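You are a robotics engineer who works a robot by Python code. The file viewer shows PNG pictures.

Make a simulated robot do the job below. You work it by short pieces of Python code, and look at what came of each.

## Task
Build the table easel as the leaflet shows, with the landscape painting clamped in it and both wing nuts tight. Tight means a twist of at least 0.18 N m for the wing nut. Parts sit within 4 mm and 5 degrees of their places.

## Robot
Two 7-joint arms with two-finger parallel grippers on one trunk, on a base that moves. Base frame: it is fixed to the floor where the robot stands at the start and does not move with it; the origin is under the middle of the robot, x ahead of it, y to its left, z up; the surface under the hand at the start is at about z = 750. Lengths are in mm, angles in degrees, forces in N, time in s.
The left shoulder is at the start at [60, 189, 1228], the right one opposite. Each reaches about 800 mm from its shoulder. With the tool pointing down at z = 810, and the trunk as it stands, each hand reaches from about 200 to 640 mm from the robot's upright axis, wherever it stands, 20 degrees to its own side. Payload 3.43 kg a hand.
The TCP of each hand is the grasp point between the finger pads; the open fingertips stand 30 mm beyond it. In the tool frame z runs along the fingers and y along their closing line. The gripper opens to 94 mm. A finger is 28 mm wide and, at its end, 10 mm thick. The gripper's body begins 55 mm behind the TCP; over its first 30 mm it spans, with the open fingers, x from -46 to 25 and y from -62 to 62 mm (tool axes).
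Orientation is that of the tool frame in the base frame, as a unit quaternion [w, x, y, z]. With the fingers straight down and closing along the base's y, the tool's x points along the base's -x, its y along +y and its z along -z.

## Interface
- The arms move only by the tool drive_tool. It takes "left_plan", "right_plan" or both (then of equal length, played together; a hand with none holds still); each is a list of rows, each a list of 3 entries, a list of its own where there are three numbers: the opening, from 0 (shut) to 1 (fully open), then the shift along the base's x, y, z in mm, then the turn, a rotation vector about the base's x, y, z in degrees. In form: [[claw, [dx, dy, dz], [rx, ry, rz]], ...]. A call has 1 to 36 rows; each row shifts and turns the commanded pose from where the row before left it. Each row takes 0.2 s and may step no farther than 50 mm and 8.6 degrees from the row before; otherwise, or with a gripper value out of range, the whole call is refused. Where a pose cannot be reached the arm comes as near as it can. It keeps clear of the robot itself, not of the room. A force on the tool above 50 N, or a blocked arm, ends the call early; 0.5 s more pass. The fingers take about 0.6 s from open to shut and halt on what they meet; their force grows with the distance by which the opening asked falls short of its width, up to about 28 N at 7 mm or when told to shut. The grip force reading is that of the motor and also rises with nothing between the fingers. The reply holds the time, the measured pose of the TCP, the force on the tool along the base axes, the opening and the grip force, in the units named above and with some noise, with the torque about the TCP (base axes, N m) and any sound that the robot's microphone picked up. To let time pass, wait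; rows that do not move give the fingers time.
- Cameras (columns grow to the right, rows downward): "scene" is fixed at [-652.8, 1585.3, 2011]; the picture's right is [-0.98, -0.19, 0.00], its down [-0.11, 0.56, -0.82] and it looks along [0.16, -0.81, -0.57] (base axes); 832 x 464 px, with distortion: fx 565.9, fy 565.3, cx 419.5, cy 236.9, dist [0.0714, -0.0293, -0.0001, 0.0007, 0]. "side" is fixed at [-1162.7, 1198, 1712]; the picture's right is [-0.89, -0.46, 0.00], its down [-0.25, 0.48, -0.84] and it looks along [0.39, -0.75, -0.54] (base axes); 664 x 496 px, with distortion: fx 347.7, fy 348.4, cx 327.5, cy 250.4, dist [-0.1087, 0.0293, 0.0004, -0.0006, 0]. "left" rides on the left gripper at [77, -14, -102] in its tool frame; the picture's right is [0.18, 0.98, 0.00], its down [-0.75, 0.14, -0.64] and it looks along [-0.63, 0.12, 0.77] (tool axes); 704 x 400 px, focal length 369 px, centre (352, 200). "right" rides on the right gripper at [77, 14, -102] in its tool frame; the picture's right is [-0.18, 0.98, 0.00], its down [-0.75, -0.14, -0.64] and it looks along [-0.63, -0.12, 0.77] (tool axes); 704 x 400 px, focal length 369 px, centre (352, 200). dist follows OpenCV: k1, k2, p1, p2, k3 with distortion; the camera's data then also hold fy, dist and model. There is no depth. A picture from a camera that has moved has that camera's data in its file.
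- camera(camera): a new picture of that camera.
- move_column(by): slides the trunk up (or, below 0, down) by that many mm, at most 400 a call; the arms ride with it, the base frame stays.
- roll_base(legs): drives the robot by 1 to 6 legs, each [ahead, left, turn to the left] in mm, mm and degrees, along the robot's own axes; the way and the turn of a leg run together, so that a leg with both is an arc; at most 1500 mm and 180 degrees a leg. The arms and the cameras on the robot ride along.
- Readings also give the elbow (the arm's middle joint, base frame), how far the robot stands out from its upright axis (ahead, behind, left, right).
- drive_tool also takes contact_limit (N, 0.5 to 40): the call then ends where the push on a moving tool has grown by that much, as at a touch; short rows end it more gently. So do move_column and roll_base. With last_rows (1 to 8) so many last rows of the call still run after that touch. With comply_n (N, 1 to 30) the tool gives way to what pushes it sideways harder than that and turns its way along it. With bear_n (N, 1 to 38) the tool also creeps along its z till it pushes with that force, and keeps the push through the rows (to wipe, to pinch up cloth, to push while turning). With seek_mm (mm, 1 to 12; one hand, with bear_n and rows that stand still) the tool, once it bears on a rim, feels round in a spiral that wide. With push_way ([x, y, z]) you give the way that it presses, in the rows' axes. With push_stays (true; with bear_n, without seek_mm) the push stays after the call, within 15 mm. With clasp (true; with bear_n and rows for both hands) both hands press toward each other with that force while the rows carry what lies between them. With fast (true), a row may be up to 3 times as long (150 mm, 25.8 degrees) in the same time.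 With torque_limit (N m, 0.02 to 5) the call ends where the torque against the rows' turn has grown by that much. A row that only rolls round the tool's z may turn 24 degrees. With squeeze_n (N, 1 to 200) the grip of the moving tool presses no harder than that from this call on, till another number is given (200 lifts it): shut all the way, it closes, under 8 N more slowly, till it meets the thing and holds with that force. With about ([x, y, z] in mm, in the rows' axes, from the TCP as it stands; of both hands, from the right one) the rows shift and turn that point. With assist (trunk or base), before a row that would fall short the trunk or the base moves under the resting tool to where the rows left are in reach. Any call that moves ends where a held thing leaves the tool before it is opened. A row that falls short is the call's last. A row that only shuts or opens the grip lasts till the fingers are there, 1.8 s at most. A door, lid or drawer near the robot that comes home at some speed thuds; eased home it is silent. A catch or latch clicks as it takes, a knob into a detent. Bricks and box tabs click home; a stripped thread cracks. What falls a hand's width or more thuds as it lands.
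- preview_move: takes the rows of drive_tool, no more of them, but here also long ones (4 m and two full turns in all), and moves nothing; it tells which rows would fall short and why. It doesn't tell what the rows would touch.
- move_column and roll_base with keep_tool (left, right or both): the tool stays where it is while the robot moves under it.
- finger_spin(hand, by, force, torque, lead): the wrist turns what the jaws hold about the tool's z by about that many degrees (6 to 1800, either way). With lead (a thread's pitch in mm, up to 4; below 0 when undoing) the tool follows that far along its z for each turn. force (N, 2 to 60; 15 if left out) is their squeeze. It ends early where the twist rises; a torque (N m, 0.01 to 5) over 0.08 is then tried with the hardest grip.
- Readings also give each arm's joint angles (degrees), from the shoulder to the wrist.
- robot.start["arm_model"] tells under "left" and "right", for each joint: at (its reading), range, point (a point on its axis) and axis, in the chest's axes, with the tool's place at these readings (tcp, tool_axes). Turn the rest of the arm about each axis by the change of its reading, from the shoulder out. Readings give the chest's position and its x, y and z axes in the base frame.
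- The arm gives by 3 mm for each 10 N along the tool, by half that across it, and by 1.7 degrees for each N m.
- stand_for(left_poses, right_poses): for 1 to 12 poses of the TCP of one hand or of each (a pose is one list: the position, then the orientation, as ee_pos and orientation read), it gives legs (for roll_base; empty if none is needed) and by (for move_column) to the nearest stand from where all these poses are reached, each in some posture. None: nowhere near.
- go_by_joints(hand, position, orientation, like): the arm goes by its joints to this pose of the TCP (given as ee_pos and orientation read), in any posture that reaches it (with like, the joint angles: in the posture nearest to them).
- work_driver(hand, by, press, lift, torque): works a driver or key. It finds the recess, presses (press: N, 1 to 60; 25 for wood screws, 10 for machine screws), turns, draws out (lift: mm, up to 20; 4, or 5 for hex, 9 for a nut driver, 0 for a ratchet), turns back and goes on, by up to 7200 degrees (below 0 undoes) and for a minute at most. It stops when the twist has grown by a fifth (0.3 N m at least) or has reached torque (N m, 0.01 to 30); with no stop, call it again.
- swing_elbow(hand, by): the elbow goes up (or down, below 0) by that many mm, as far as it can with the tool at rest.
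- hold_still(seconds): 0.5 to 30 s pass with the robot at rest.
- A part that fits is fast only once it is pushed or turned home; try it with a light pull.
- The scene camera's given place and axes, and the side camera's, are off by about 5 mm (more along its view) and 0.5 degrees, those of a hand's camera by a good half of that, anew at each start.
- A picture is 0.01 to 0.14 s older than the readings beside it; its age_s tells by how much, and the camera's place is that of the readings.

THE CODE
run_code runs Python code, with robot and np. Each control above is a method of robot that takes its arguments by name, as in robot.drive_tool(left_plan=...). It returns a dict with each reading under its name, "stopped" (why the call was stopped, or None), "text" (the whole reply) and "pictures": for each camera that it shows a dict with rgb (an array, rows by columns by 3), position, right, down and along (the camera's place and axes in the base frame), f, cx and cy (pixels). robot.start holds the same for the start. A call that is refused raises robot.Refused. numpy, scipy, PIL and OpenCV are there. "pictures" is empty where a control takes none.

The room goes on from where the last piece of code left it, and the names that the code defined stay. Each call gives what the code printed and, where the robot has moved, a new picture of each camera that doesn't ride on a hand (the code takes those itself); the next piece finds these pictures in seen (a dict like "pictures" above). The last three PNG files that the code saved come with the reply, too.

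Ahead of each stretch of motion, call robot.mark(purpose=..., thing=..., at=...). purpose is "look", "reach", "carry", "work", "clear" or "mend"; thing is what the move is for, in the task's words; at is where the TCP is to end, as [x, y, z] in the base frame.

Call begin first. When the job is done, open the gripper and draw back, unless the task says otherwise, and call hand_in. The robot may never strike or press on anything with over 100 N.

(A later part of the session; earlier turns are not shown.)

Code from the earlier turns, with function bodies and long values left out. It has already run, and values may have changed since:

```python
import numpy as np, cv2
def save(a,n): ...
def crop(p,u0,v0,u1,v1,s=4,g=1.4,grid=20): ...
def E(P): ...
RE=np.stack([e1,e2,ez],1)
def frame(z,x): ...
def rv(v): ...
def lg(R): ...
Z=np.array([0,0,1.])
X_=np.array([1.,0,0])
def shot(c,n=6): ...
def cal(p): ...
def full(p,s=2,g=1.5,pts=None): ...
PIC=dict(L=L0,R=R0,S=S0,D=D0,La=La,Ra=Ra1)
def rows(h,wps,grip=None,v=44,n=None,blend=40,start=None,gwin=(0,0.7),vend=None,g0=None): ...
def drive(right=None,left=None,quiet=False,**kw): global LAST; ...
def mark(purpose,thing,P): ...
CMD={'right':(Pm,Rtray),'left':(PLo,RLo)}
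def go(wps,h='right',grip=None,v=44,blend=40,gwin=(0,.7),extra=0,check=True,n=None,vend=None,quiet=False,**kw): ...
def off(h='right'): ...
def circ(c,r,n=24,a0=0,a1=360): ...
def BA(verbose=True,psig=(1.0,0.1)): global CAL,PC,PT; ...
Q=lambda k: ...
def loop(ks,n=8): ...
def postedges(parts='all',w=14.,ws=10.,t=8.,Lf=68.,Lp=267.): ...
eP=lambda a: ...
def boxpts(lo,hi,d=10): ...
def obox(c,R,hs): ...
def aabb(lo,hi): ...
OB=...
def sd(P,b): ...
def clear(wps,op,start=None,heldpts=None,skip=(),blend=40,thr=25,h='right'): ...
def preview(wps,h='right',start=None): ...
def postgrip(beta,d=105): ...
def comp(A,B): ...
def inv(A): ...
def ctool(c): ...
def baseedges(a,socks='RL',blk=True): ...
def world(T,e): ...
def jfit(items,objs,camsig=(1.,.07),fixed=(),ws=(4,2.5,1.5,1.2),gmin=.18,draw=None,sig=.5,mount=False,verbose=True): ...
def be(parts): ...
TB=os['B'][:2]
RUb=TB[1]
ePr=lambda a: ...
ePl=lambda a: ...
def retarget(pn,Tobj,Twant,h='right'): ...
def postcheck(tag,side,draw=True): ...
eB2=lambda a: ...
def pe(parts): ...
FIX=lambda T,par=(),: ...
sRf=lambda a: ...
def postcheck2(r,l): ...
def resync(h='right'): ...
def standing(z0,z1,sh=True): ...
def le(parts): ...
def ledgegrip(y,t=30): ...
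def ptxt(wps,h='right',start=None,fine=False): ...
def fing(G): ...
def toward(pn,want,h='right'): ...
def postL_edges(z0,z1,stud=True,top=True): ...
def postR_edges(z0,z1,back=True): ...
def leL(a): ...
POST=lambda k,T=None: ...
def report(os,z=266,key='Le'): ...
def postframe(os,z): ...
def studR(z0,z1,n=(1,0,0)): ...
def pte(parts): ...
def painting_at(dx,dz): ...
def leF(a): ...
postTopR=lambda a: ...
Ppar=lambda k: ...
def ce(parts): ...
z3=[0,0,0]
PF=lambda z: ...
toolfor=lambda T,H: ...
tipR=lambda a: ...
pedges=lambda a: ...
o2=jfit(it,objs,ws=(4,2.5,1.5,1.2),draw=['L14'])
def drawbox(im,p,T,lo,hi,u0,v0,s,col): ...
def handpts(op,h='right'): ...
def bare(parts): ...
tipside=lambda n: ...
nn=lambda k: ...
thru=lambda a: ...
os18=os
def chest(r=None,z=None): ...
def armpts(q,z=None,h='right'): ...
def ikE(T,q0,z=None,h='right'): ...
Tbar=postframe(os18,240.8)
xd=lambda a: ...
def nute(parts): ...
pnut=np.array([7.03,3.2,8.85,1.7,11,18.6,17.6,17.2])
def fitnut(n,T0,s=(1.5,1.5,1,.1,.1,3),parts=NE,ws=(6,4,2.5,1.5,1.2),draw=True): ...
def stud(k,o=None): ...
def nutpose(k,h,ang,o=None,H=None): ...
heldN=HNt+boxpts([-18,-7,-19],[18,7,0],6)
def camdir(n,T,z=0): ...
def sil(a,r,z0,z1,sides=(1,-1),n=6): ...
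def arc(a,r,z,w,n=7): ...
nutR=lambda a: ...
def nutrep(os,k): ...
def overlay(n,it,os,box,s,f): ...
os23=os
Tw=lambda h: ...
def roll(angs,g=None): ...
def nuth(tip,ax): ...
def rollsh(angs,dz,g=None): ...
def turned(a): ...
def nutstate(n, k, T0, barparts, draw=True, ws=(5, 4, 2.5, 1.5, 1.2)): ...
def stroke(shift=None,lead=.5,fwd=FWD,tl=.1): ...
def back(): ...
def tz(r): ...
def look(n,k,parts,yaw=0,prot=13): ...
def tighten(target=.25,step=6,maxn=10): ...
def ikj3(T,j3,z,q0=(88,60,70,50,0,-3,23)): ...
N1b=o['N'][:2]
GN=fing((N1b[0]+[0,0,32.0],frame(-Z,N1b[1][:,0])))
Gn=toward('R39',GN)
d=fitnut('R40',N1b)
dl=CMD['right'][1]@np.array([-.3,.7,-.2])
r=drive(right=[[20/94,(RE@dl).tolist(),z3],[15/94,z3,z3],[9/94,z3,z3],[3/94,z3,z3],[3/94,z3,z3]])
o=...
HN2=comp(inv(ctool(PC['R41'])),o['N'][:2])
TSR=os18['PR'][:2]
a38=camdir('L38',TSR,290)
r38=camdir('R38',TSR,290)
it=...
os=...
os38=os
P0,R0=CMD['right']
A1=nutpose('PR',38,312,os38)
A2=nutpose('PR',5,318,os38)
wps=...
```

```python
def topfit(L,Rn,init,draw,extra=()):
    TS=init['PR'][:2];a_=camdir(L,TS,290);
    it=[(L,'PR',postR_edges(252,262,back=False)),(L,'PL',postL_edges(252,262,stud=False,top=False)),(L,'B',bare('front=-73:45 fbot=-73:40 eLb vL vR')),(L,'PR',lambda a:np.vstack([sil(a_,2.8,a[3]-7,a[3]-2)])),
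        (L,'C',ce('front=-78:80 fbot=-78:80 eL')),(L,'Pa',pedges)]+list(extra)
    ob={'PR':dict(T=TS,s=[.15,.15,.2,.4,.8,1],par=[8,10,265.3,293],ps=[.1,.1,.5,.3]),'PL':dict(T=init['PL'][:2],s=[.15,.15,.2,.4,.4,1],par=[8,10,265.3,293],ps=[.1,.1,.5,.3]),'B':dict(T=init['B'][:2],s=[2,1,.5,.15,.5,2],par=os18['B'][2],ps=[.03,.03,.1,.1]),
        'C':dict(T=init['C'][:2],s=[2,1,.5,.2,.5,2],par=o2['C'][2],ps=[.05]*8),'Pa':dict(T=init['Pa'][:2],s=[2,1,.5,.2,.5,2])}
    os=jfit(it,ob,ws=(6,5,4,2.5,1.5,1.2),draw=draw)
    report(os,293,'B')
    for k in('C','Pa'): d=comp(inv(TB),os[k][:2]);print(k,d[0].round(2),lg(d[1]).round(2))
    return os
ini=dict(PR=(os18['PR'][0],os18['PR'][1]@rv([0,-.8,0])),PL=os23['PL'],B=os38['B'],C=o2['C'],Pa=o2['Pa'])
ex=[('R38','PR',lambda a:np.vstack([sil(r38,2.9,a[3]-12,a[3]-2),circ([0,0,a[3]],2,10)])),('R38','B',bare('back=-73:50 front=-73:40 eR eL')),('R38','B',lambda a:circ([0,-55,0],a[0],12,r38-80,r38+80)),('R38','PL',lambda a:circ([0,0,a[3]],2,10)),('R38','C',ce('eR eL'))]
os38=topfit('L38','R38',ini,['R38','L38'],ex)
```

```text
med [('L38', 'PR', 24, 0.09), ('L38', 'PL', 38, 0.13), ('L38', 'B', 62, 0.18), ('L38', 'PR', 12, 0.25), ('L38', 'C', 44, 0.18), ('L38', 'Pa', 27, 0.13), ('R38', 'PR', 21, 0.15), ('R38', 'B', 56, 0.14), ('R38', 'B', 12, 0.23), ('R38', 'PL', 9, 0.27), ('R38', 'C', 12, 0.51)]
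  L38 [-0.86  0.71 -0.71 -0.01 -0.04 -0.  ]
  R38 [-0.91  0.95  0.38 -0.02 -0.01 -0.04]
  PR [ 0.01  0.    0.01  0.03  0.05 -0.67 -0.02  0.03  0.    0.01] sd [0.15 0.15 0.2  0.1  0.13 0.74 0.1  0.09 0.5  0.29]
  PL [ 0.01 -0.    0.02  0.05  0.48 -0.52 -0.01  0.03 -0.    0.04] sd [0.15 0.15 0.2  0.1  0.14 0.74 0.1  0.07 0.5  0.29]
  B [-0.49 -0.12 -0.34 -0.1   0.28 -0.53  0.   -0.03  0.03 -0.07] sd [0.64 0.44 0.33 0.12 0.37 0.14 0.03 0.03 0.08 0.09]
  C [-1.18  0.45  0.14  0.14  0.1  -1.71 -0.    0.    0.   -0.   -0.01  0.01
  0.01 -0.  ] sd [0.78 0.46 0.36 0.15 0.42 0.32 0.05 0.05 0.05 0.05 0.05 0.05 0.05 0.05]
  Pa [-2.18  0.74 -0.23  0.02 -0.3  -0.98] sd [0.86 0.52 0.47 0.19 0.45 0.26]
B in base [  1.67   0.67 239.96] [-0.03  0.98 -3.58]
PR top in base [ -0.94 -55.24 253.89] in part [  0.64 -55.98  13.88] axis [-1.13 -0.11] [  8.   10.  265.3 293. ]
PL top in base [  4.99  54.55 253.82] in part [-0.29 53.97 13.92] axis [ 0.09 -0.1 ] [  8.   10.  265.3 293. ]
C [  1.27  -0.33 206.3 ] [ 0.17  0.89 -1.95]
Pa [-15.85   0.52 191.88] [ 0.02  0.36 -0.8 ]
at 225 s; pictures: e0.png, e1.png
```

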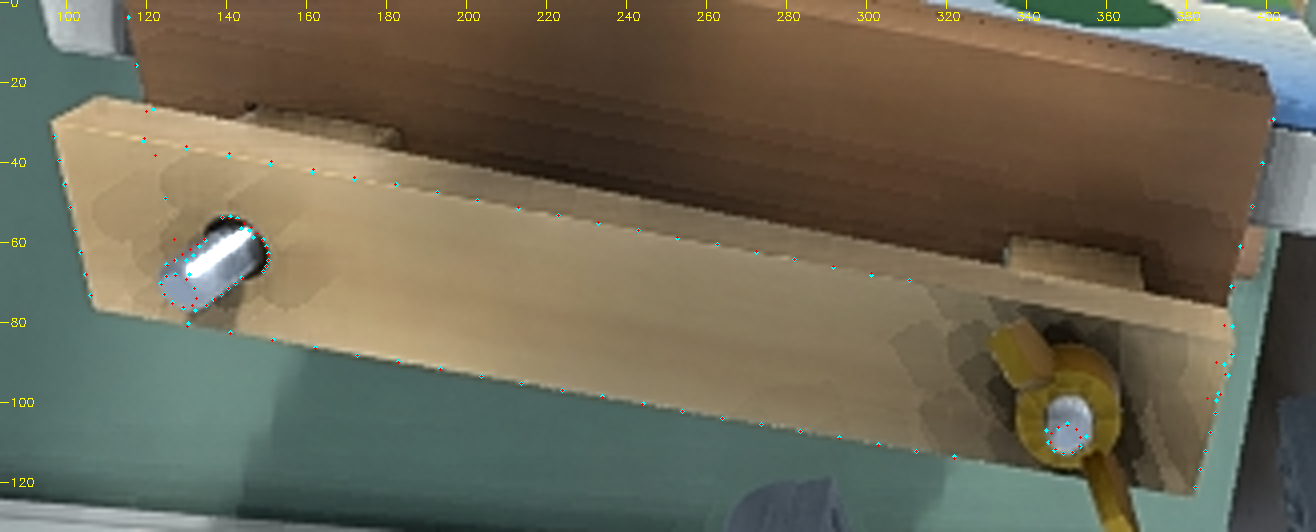

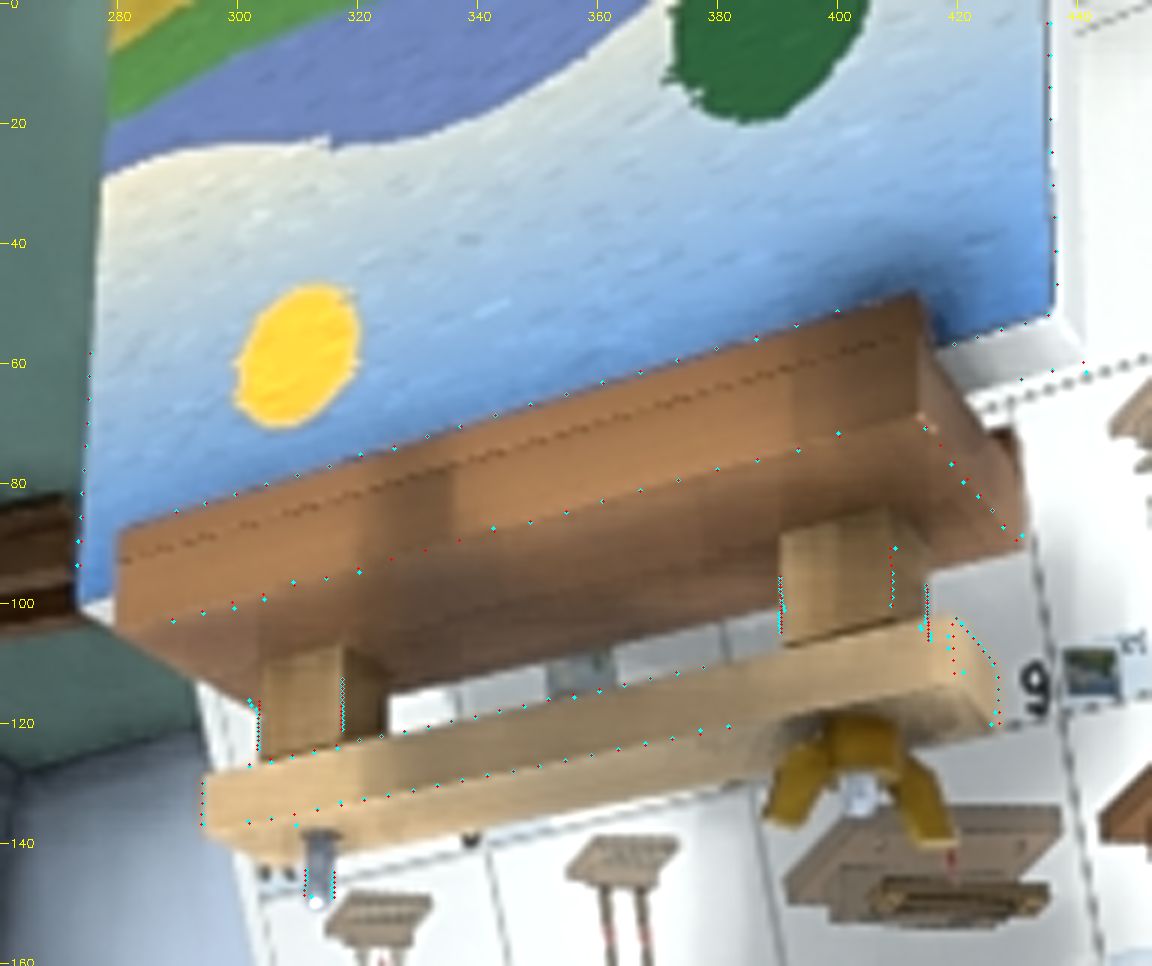

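```python
os41=topfit('L41',None,os38,None)
os38b=topfit('L38',None,os38,None)
A1=nutpose('PR',38,312,os38);A2=nutpose('PR',5,318,os38);good=[]
for m1 in([450,-110,990],[490,-130,960],[520,-120,980]):
  for m2,t2 in(([510,40,1145],.08),([540,30,1140],.0),([540,30,1140],.17)):
    for a1,a2 in((180,250),(150,225)):
      w=[(P0+[2,22,55],frame(-Z,xd(106)),40),(np.array(m1,float),frame(-Z,xd(a1)),90),(np.array(m2,float),frame(-Z-t2*X_,xd(a2)),80),(A1[0],A1[1],22),A2]
      t=ptxt(w+[nutpose('PR',-14,318,os38)],fine=True);print(m1,m2,t2,a1,t[:90])
      if 'every row' in t: good.append(w)
print(len(good))
```

```text
med [('L41', 'PR', 24, 0.09), ('L41', 'PL', 38, 0.05), ('L41', 'B', 62, 0.16), ('L41', 'PR', 12, 0.08), ('L41', 'C', 48, 0.15), ('L41', 'Pa', 26, 0.13)]
  L41 [-0.29  0.48  0.02 -0.   -0.01  0.  ]
  PR [-0.   -0.   -0.    0.03 -0.05 -0.19 -0.    0.01 -0.    0.  ] sd [0.15 0.15 0.2  0.32 0.44 0.75 0.1  0.09 0.5  0.3 ]
  PL [ 0.   -0.   -0.    0.03  0.14 -0.13 -0.02 -0.06  0.    0.  ] sd [0.15 0.15 0.2  0.18 0.34 0.71 0.1  0.08 0.5  0.3 ]
  B [ 0.15  0.12 -0.06 -0.04 -0.11 -0.35 -0.   -0.    0.01 -0.06] sd [1.06 0.56 0.43 0.14 0.47 0.47 0.03 0.03 0.1  0.09]
  C [-0.2   0.14 -0.02 -0.06 -0.08 -0.06  0.    0.    0.   -0.    0.    0.
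  0.    0.  ] sd [1.07 0.6  0.46 0.19 0.42 0.39 0.05 0.05 0.05 0.05 0.05 0.05 0.05 0.05]
  Pa [-0.44  0.13 -0.03  0.03 -0.25 -0.06] sd [0.96 0.57 0.47 0.19 0.44 0.28]
B in base [  1.83   0.78 239.89] [-0.08  0.87 -3.93]
PR top in base [ -1.22 -55.38 253.89] in part [  0.59 -56.26  13.9 ] axis [-1.08 -0.18] [  8.   10.  265.3 293. ]
PL top in base [  5.72  54.38 253.81] in part [-1.000e-02  5.372e+01  1.402e+01] axis [ 0.34 -0.16] [  8.    9.9 265.3 293. ]
C [ 1.0800e+00 -1.9000e-01  2.0628e+02] [ 0.11  0.82 -2.01]
Pa [-16.29   0.66 191.85] [ 0.05  0.11 -0.86]
med [('L38', 'PR', 24, 0.09), ('L38', 'PL', 38, 0.12), ('L38', 'B', 62, 0.18), ('L38', 'PR', 12, 0.27), ('L38', 'C', 47, 0.22), ('L38', 'Pa', 27, 0.08)]
  L38 [-0.63  0.43  0.01 -0.01 -0.02 -0.02]
  PR [ 0.    0.   -0.    0.01  0.16 -0.4  -0.01  0.01  0.    0.  ] sd [0.15 0.15 0.2  0.32 0.44 0.76 0.1  0.09 0.5  0.3 ]
  PL [ 0.    0.   -0.   -0.06 -0.01 -0.34 -0.    0.02  0.   -0.  ] sd [0.15 0.15 0.2  0.18 0.35 0.73 0.1  0.08 0.5  0.3 ]
  B [ 0.19  0.21 -0.13 -0.02 -0.16  0.62  0.   -0.    0.   -0.06] sd [1.06 0.56 0.43 0.13 0.47 0.43 0.03 0.03 0.1  0.09]
  C [-0.02 -0.11  0.05  0.    0.11  0.1   0.   -0.    0.   -0.   -0.    0.
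  0.    0.  ] sd [1.08 0.59 0.46 0.19 0.42 0.39 0.05 0.05 0.05 0.05 0.05 0.05 0.05 0.05]
  Pa [ 0.1   0.2  -0.02  0.05 -0.24  0.12] sd [0.96 0.57 0.47 0.19 0.44 0.28]
B in base [  1.87   0.87 239.83] [-0.05  0.82 -2.95]
PR top in base [-1.4000e-01 -5.5290e+01  2.5389e+02] in part [  0.68 -56.2   14.  ] axis [-0.81 -0.12] [  8.   10.  265.3 293. ]
PL top in base [  4.93  54.87 253.83] in part [ 0.07 54.07 14.07] axis [ 0.24 -0.06] [  8.   10.  265.3 293. ]
C [  1.25  -0.45 206.35] [ 0.18  1.01 -1.85]
Pa [-15.75   0.72 191.86] [ 0.07  0.11 -0.68]
[450, -110, 990] [510, 40, 1145] 0.08 180 right hand would fall short: row 18, 21, 25 (row 18: joint 4 at its end (1 is at the shoul
[450, -110, 990] [510, 40, 1145] 0.08 150 every row is in reach
[450, -110, 990] [540, 30, 1140] 0.0 180 every row is in reach
[450, -110, 990] [540, 30, 1140] 0.0 150 every row is in reach
[450, -110, 990] [540, 30, 1140] 0.17 180 right hand would fall short: row 17, 19, 20 (row 17: the arm can't take that pose from thi
[450, -110, 990] [540, 30, 1140] 0.17 150 every row is in reach
[490, -130, 960] [510, 40, 1145] 0.08 180 every row is in reach
[490, -130, 960] [510, 40, 1145] 0.08 150 every row is in reach
[490, -130, 960] [540, 30, 1140] 0.0 180 every row is in reach
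[490, -130, 960] [540, 30, 1140] 0.0 150 every row is in reach
[490, -130, 960] [540, 30, 1140] 0.17 180 every row is in reach
[490, -130, 960] [540, 30, 1140] 0.17 150 every row is in reach
[520, -120, 980] [510, 40, 1145] 0.08 180 every row is in reach
[520, -120, 980] [510, 40, 1145] 0.08 150 every row is in reach
[520, -120, 980] [540, 30, 1140] 0.0 180 every row is in reach
[520, -120, 980] [540, 30, 1140] 0.0 150 every row is in reach
[520, -120, 980] [540, 30, 1140] 0.17 180 every row is in reach
[520, -120, 980] [540, 30, 1140] 0.17 150 every row is in reach
16
at 225 s; pictures: scene, side
```

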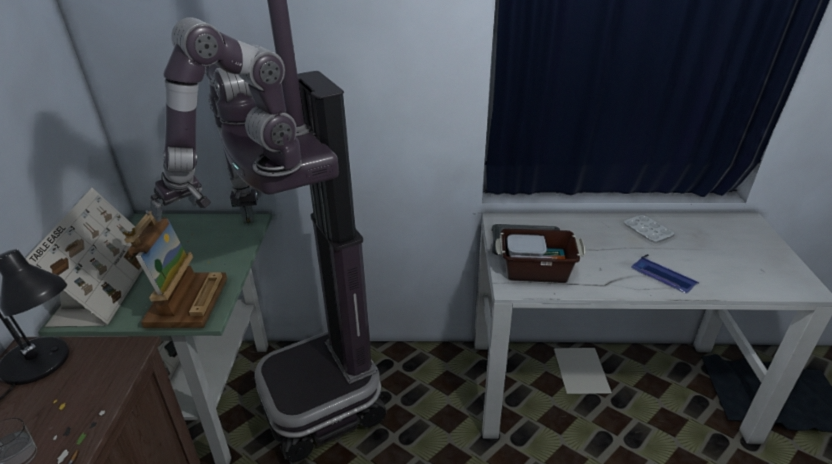

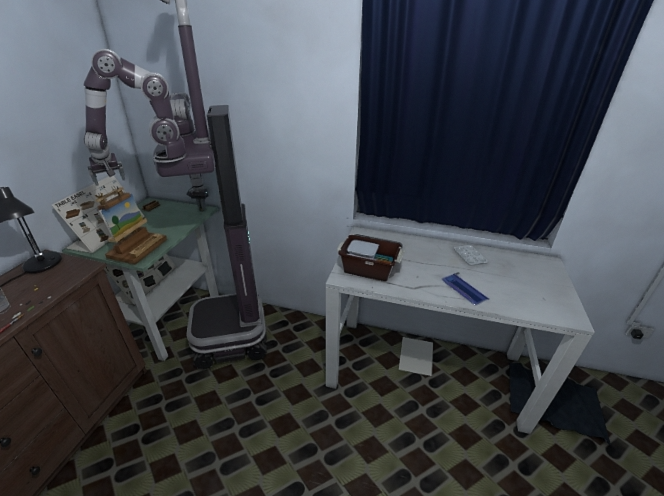

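```python
A1=nutpose('PR',38,312,os38);A2=nutpose('PR',5.5,318,os38)
wps=[(P0+[0,2,16],R0,10),(P0+[28,45,60],frame(-Z,xd(108)),40),(np.array([495,-125,965.]),frame(-Z,xd(165)),90),(np.array([535,30,1142.]),frame(-Z-.08*X_,xd(240)),80),(A1[0],A1[1],22),A2]
t=ptxt(wps+[nutpose('PR',-14,318,os38)],fine=True);print(t,len(rows('right',wps,start=CMD['right'],v=49.5,vend=3.5)))
clear(wps,14,heldpts=heldN,skip=('table',),thr=35)
assert 'every row' in t
mark('carry','wing nut',nutpose('PR',-10,318,os38)[0])
r=go(wps,v=49.5,vend=3.5,extra=1)
off()
PIC['R42']=shot('right',8);PIC['L42']=shot('left',12)
save(full(PIC['R42']),'a.png');save(crop(PIC['L42'],275,110,355,190,12,1.5,10),'b.png');save(crop(PIC['R42'],300,70,410,225,7,1.6),'c.png')
```

```text
every row is in reach 29
clearance {'body-wall': (13.1, 0.0), 'held-studR': (4.5, 1.0), 'fingers-studR': (6.4, 1.0), 'fingers-barup': (20.2, 1.0), 'held-barup': (18.6, 1.0), 'fingers-postR': (31.0, 1.0), 'held-postR': (29.5, 1.0)}
t 231.9 stopped: None
right P [ 532.5  187.5 1114.6] z [-0.164  0.002 -0.986] x [ 0.728 -0.674 -0.122] F [0.1 0.5 0.2] T [-0.02  0.01  0.  ] open 12.7 27.8 q [-7.1, 21.3, 62.8, 65.8, 9.4, 37.9, -108.8]
chest z 1402.5 right joints allow a turn about the tool's z of: [280.0, -60.0]
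now [ 531.24  186.54 1112.93] off [-0.43 -0.81 -0.05] [0.08 0.12 0.13]
at 232 s; pictures: scene, side, a.png, b.png, c.png
```

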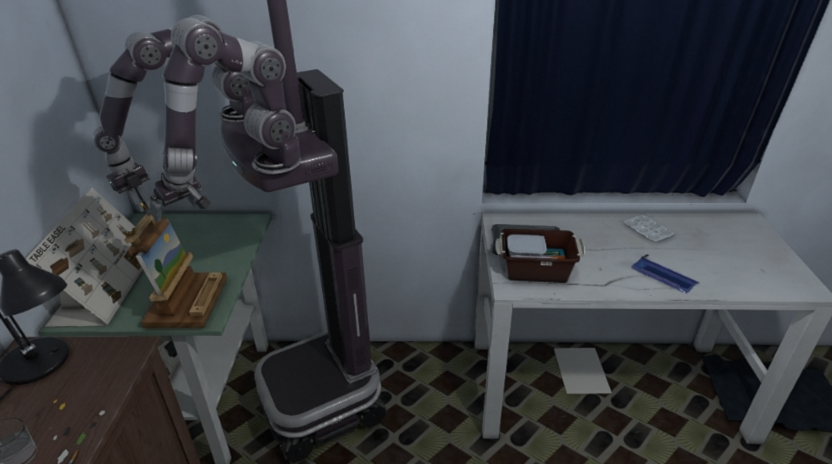

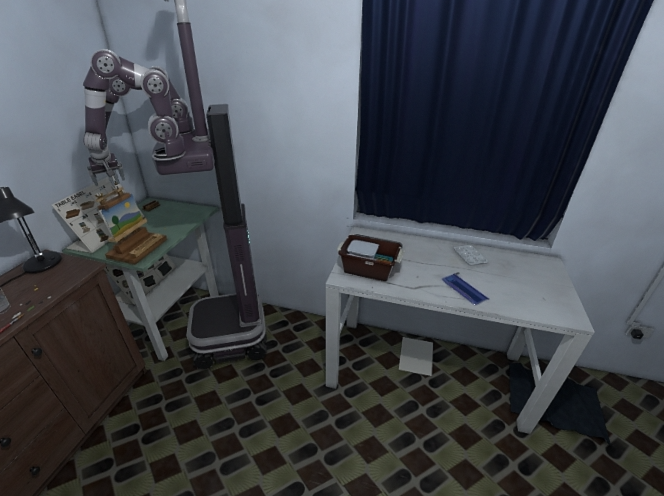

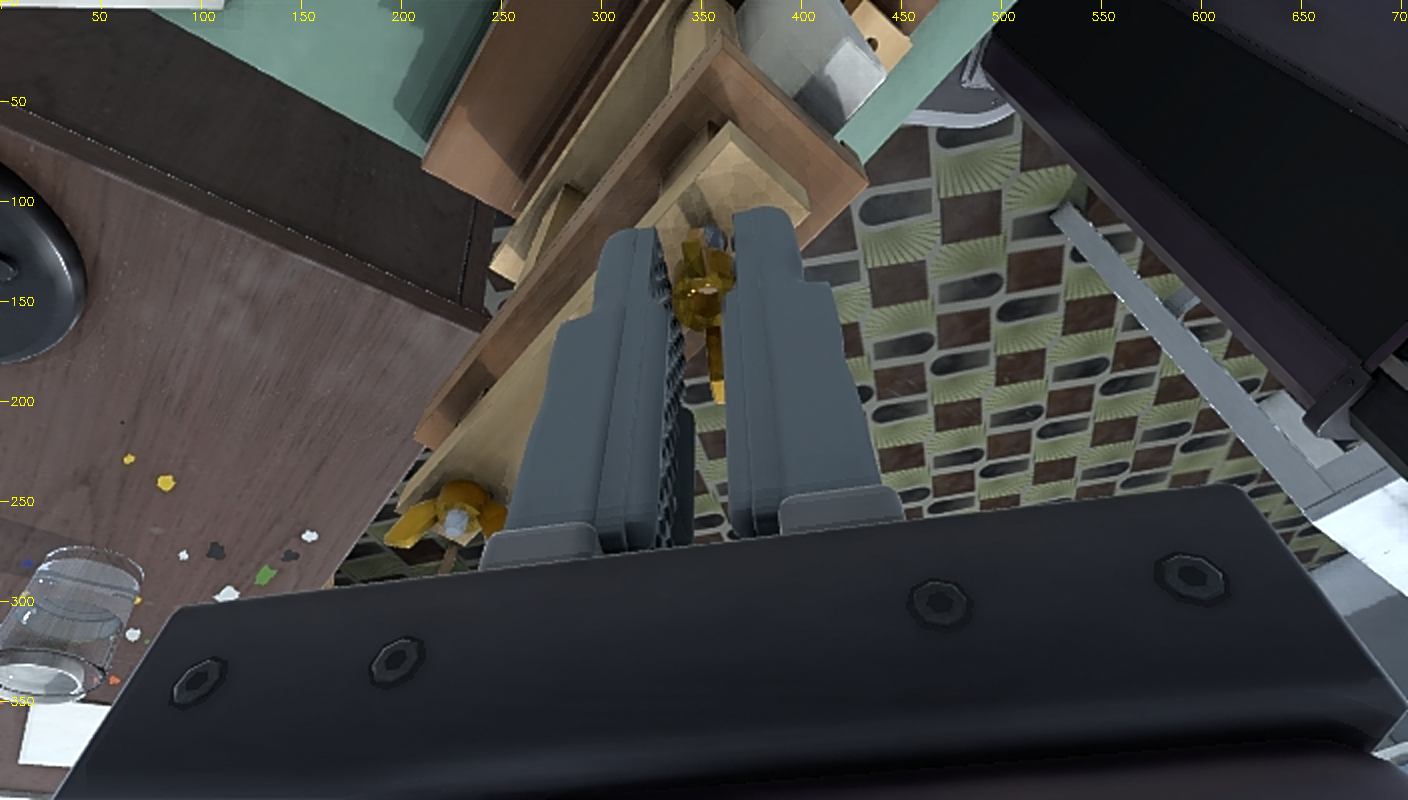

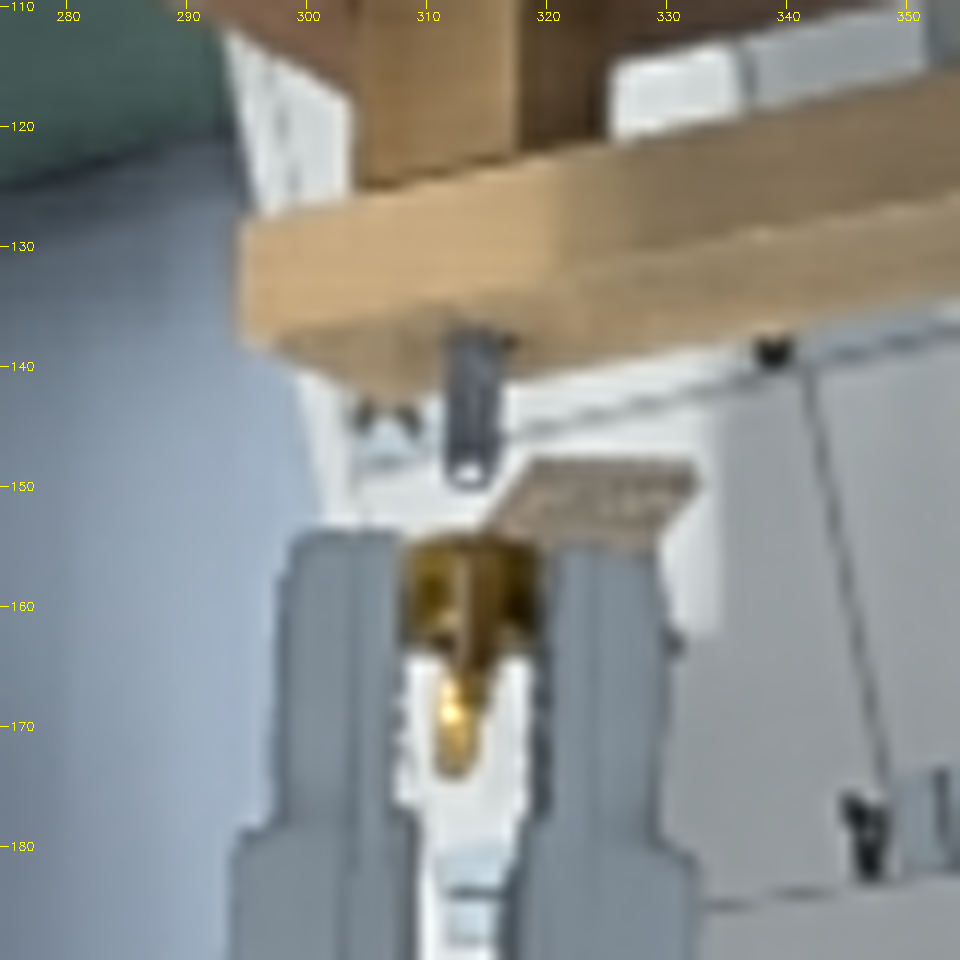

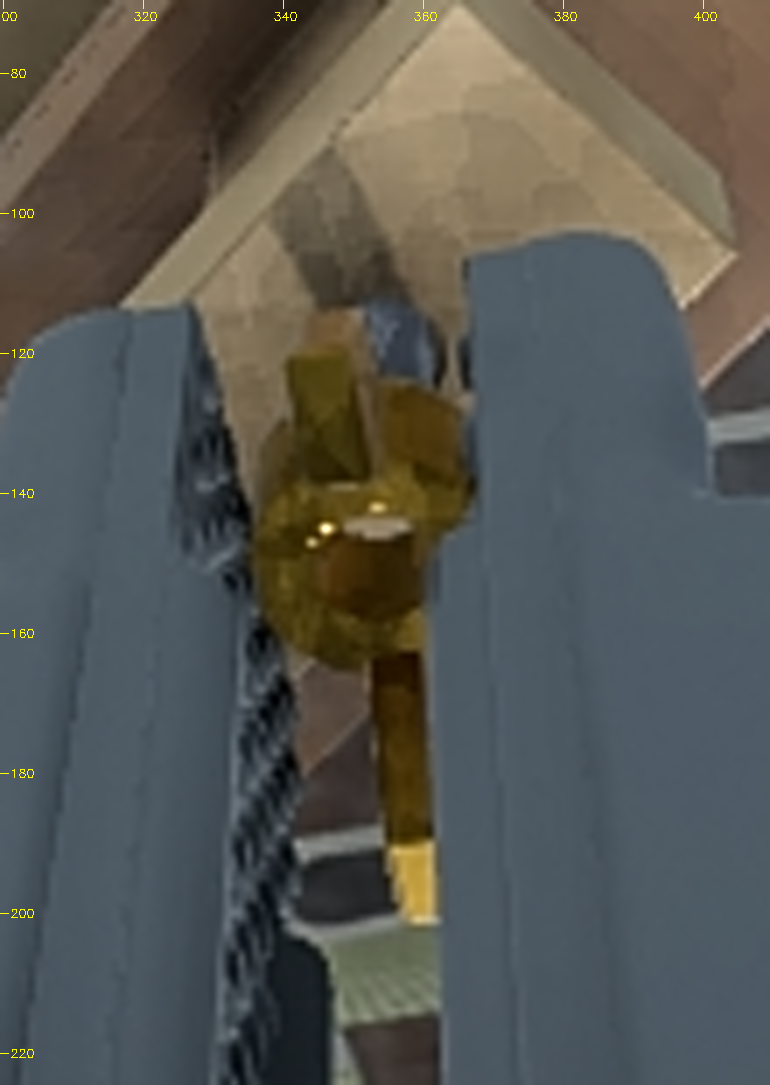

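```python
Tn=comp(ctool(cal(PIC['R42'])),HN2)
TS=(os38['PR'][0],os38['PR'][1]@rv([0,-.4,0]))
aL=camdir('L42',Tn);aSL=camdir('L42',TS,290);aSR=camdir('R42',TS,290);print(aL,aSL,aSR)
Tb=(os38['B'][0]+RUb@[-2,0,0],os38['B'][1])
objs={'N':dict(T=Tn,s=[.7,.7,.7,.4,.4,.5],par=pnut,ps=[.03,.05,.05,.1,.1,.1,.1,.1]),'PR':dict(T=TS,s=[.15,.15,.2,.3,.5,1],par=[8,10,265.3,293],ps=[.1,.1,.5,.3]),'B':dict(T=Tb,s=[2,1,.3,.15,.4,1],par=os18['B'][2],ps=[.03,.03,.1,.1])}
it=[('R42','N',nutR),('L42','N',np.vstack([arc(aL,7,0,35),sil(aL,7,2,7,(1,-1),4)])),
    ('L42','PR',lambda a:np.vstack([sil(aSL,2.8,a[3]-7,a[3]-2.5),arc(aSL+180,2.3,a[3],30,3)])),('L42','PR',postR_edges(252,262,back=False)),
    ('L42','B',bare('front=-73:45 fbot=-73:40 eLb vL vR')),
    ('R42','PR',np.vstack([sil(aSR,2.85,280,284,(1,),5),arc(aSR+15,2.9,279.2,25,4)])),('R42','B',bare('back=-73:-45 back=-5:60 front=-74:-63 eR')),('R42','B',lambda a:circ([0,-55,0],a[0],5,aSR+40,aSR+110))]
os=jfit(it,objs,ws=(5,4,2.5,1.5,1.2),draw=['R42'])
nutrep(os,'PR');print(comp(inv(ctool(PC['R42'])),os['N'][:2])[0]);d=comp(inv(TB),os['B'][:2]);print('bar',d[0].round(2),lg(d[1]).round(2))
print('stud in bar',(os['B'][1].T@(os['PR'][0]+os['PR'][1][:,2]*279-os['B'][0])).round(2))
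overlay('R42',it,os,(325,95,380,170),14,'a.png');overlay('L42',it,os,(290,125,335,175),20,'b.png')
```

```text
-177.03197939656422 142.02745639959053 -49.709895307528136
med [('R42', 'N', 46, 0.27), ('L42', 'N', 15, 0.2), ('L42', 'PR', 15, 0.1), ('L42', 'PR', 24, 0.09), ('L42', 'B', 59, 0.17), ('R42', 'PR', 9, 0.44), ('R42', 'B', 23, 0.15), ('R42', 'B', 3, 0.42)]
  R42 [-0.02  0.75 -0.37 -0.01  0.01 -0.02]
  L42 [-0.31  0.48  0.   -0.   -0.02  0.02]
  N [ 0.04  0.22  1.08  0.07  0.19 -0.7  -0.01  0.02 -0.01 -0.04  0.08 -0.01
 -0.02  0.03] sd [0.51 0.46 0.3  0.34 0.32 0.23 0.03 0.05 0.05 0.05 0.09 0.1  0.09 0.1 ]
  PR [-0.   -0.   -0.03  0.05 -0.05 -0.31 -0.01  0.01 -0.    0.01] sd [0.15 0.15 0.19 0.1  0.11 0.74 0.1  0.09 0.5  0.26]
  B [ 0.38 -0.06 -0.25 -0.09 -0.09  0.09  0.   -0.   -0.02 -0.03] sd [0.51 0.44 0.24 0.12 0.38 0.11 0.03 0.03 0.09 0.09]
stud tip in nut [-1.8  -1.09 -6.48] axis [-0.16  0.09] tip in B [ -3.27 -55.45 253.86]
[2.83485776e-02 3.40076110e-01 3.12989304e+01]
bar [5.000e-02 5.900e-01 2.397e+02] [-0.13  0.89 -3.48]
stud in bar [  0.24 -56.1   -0.  ]
at 232 s; pictures: e0.png, a.png, b.png
```

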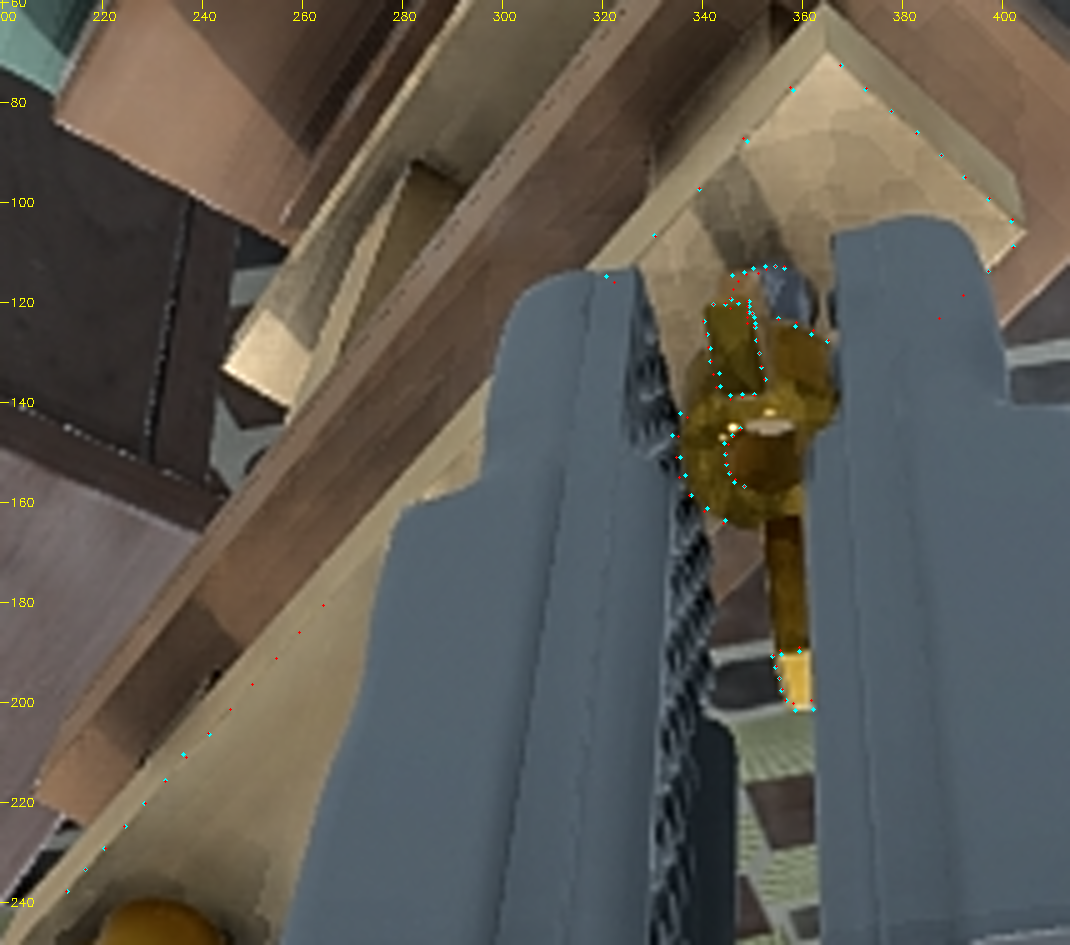

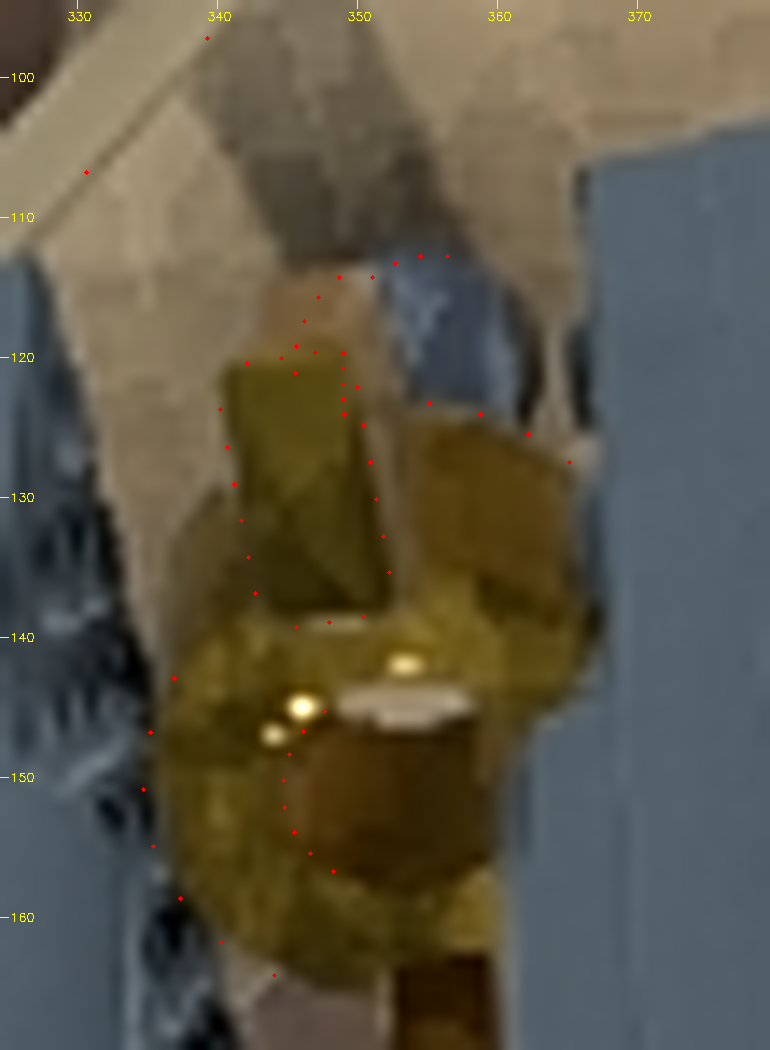

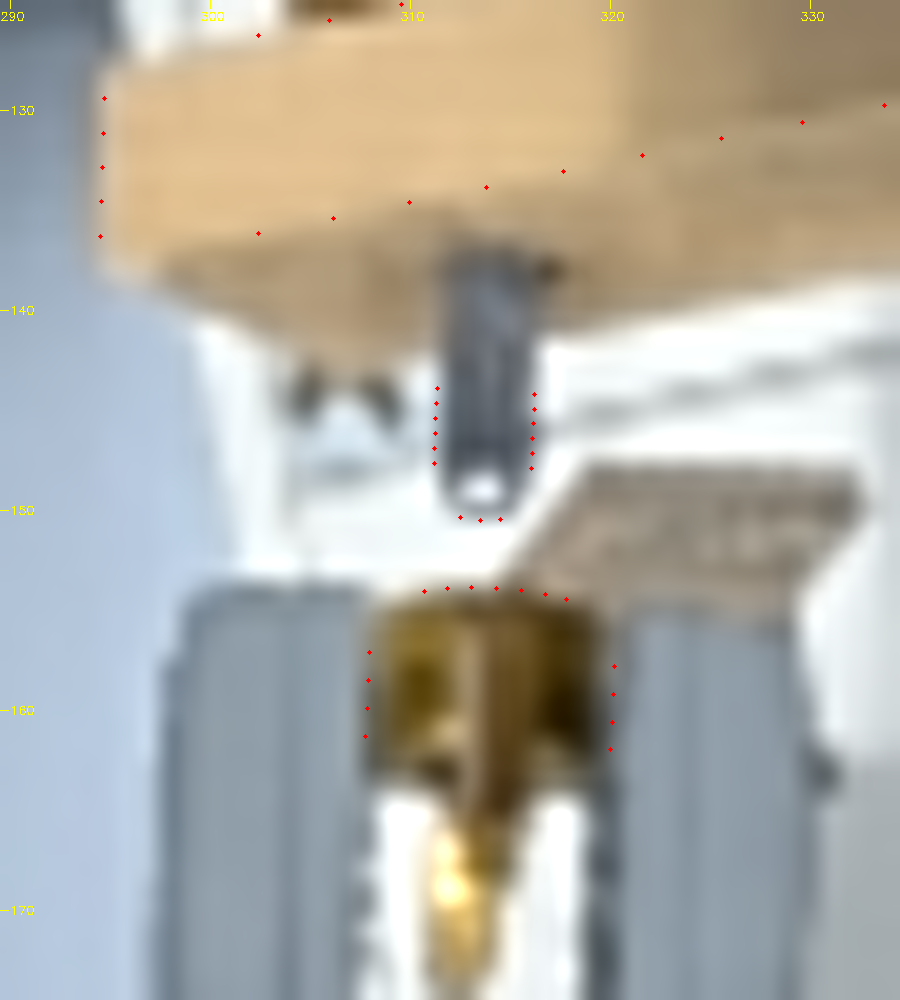

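```python
it=[i for i in it if not(i[0]=='R42' and i[1]=='PR')][:-1]+[('R42','PR',np.vstack([sil(aSR,2.85,280,283,(-1,),6),arc(aSR-25,2.9,279.2,22,4)])),('R42','B',lambda a:circ([0,-55,0],a[0],5,aSR-115,aSR-60))]
objs['PR']['T']=(os['PR'][0],os['PR'][1]@rv([-.08,.08,0]));objs['B']['T']=os['B'][:2]
os=jfit(it,objs,ws=(2.5,2,1.5,1.2))
nutrep(os,'PR');print(comp(inv(ctool(PC['R42'])),os['N'][:2])[0]);d=comp(inv(TB),os['B'][:2]);print('bar',d[0].round(2),lg(d[1]).round(2))
print('stud in bar',(os['B'][1].T@(os['PR'][0]+os['PR'][1][:,2]*279-os['B'][0])).round(2))
overlay('R42',it,os,(325,95,380,170),14,'a.png');overlay('L42',it,os,(290,125,335,175),20,'b.png')
```

```text
med [('R42', 'N', 46, 0.33), ('L42', 'N', 15, 0.19), ('L42', 'PR', 15, 0.15), ('L42', 'PR', 24, 0.06), ('L42', 'B', 59, 0.16), ('R42', 'B', 22, 0.13), ('R42', 'PR', 10, 0.11), ('R42', 'B', 5, 0.11)]
  R42 [-0.07  0.49  0.14 -0.    0.01 -0.02]
  L42 [-0.22  0.32  0.18 -0.   -0.01  0.03]
  N [ 0.06  0.25  0.92  0.09  0.26 -0.66 -0.01  0.02 -0.01 -0.04  0.09 -0.
 -0.01  0.03] sd [0.51 0.45 0.29 0.34 0.34 0.23 0.03 0.05 0.05 0.05 0.09 0.1  0.09 0.1 ]
  PR [-0.01 -0.01 -0.04  0.06 -0.01  0.11  0.02  0.01 -0.   -0.07] sd [0.15 0.15 0.19 0.1  0.11 0.73 0.1  0.09 0.5  0.26]
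  B [-0.03  0.01 -0.13 -0.09 -0.08 -0.17  0.   -0.   -0.01 -0.04] sd [0.51 0.44 0.24 0.12 0.38 0.11 0.03 0.03 0.09 0.09]
stud tip in nut [-1.62 -0.81 -6.44] axis [-0.19  0.18] tip in B [ -2.92 -55.35 253.74]
[ 0.14118863  0.38933477 30.89132049]
bar [2.0000e-02 6.0000e-01 2.3958e+02] [-0.23  0.81 -3.65]
stud in bar [  0.76 -56.     0.  ]
at 232 s; pictures: a.png, b.png
```

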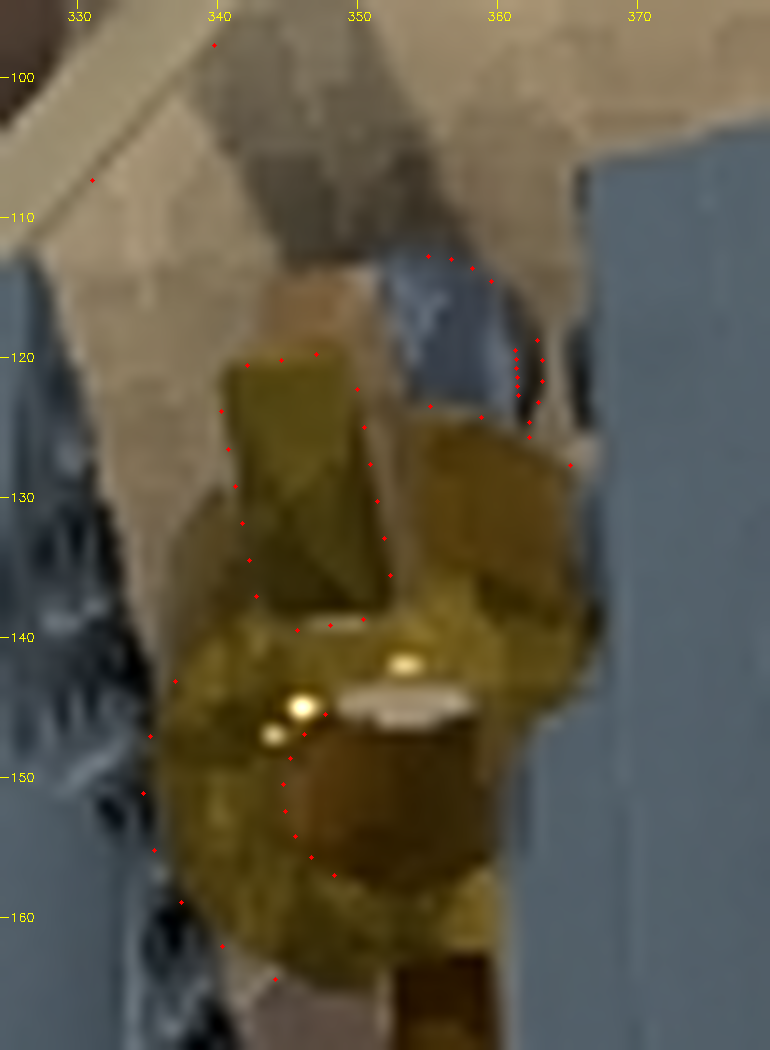

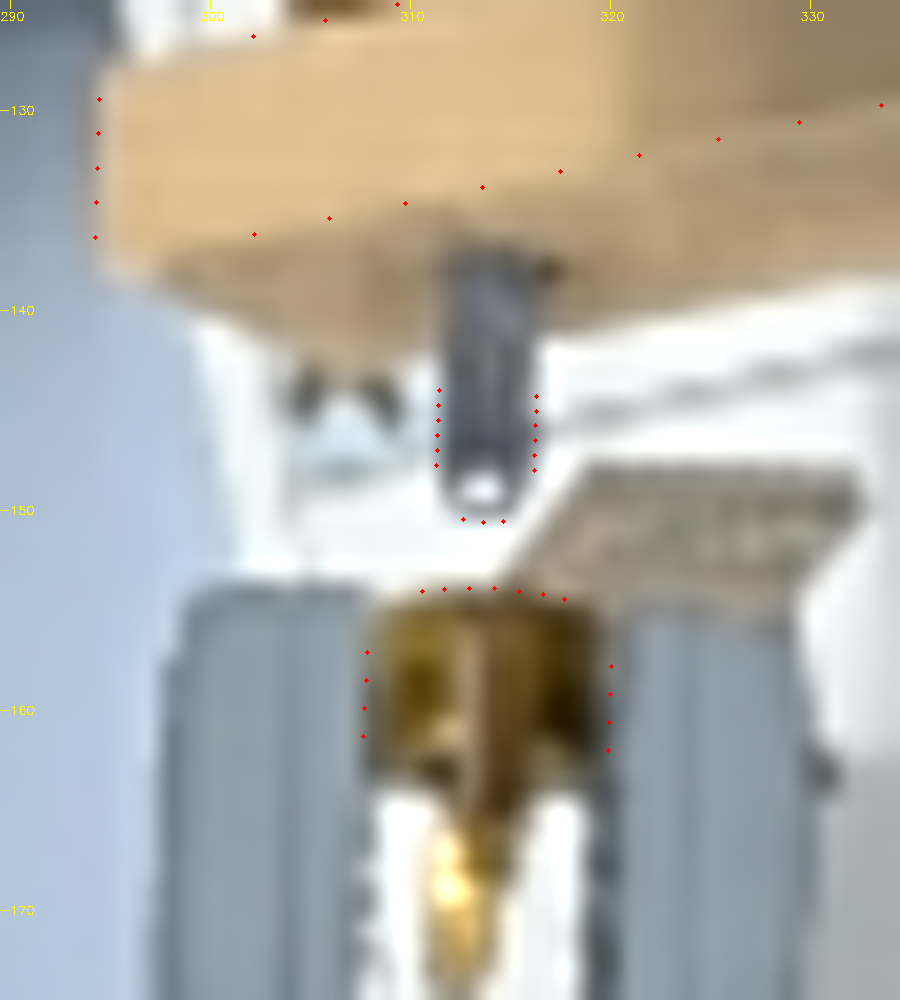

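```python
os42=os;tipR_,axR=stud('PR',os42);Nn=os['N'];tipR_=tipR_+Nn[1][:,1]*.15
Tw=lambda h:(tipR_+axR*h,frame(axR,Nn[1][:,0]))
B1=retarget('R42',Nn[:2],Tw(3));B2=retarget('R42',Nn[:2],Tw(-12))
print(B1[0]-CMD['right'][0],lg(B1[1]@CMD['right'][1].T))
mark('carry','wing nut',B2[0]+2*axR)
r=go([(B1[0],B1[1],1.5),B2],v=1.8,vend=4,contact_limit=3,extra=1)
print(nuth(tipR_,axR))
PIC['R43']=shot('right',8);PIC['L43']=shot('left',12)
save(crop(PIC['L43'],275,110,355,190,12,1.5,10),'b.png');save(crop(PIC['R43'],300,70,410,225,7,1.6),'c.png')
```

```text
[-2.15371202  0.7825462  -3.06519648] [-0.25468687 -0.0210035   0.04024031]
t 235.2 stopped: stopped in row 14 (right hand): the force on the tool changed by as much as was asked; the commanded pose now lies on the row's line, as far along as the tool got
right P [ 526.7  187.6 1097.3] z [-0.162  0.001 -0.987] x [ 0.728 -0.674 -0.12 ] F [ 0.6 -0.5 -0.7] T [-0.03 -0.04 -0.01] open 12.7 28.3 q [-7.7, 23.4, 63.5, 65.0, 9.9, 35.9, -108.8]
chest z 1402.5 right joints allow a turn about the tool's z of: [280.0, -60.0] stopped in row 14 (right hand): the force on the tool changed by as much as was asked; the commanded pose now lies on the row's line, as far along as the tool got
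(-11.0, array([ 0.3 ,  1.69, -0.05]))
at 235 s; pictures: scene, side, b.png, c.png
```

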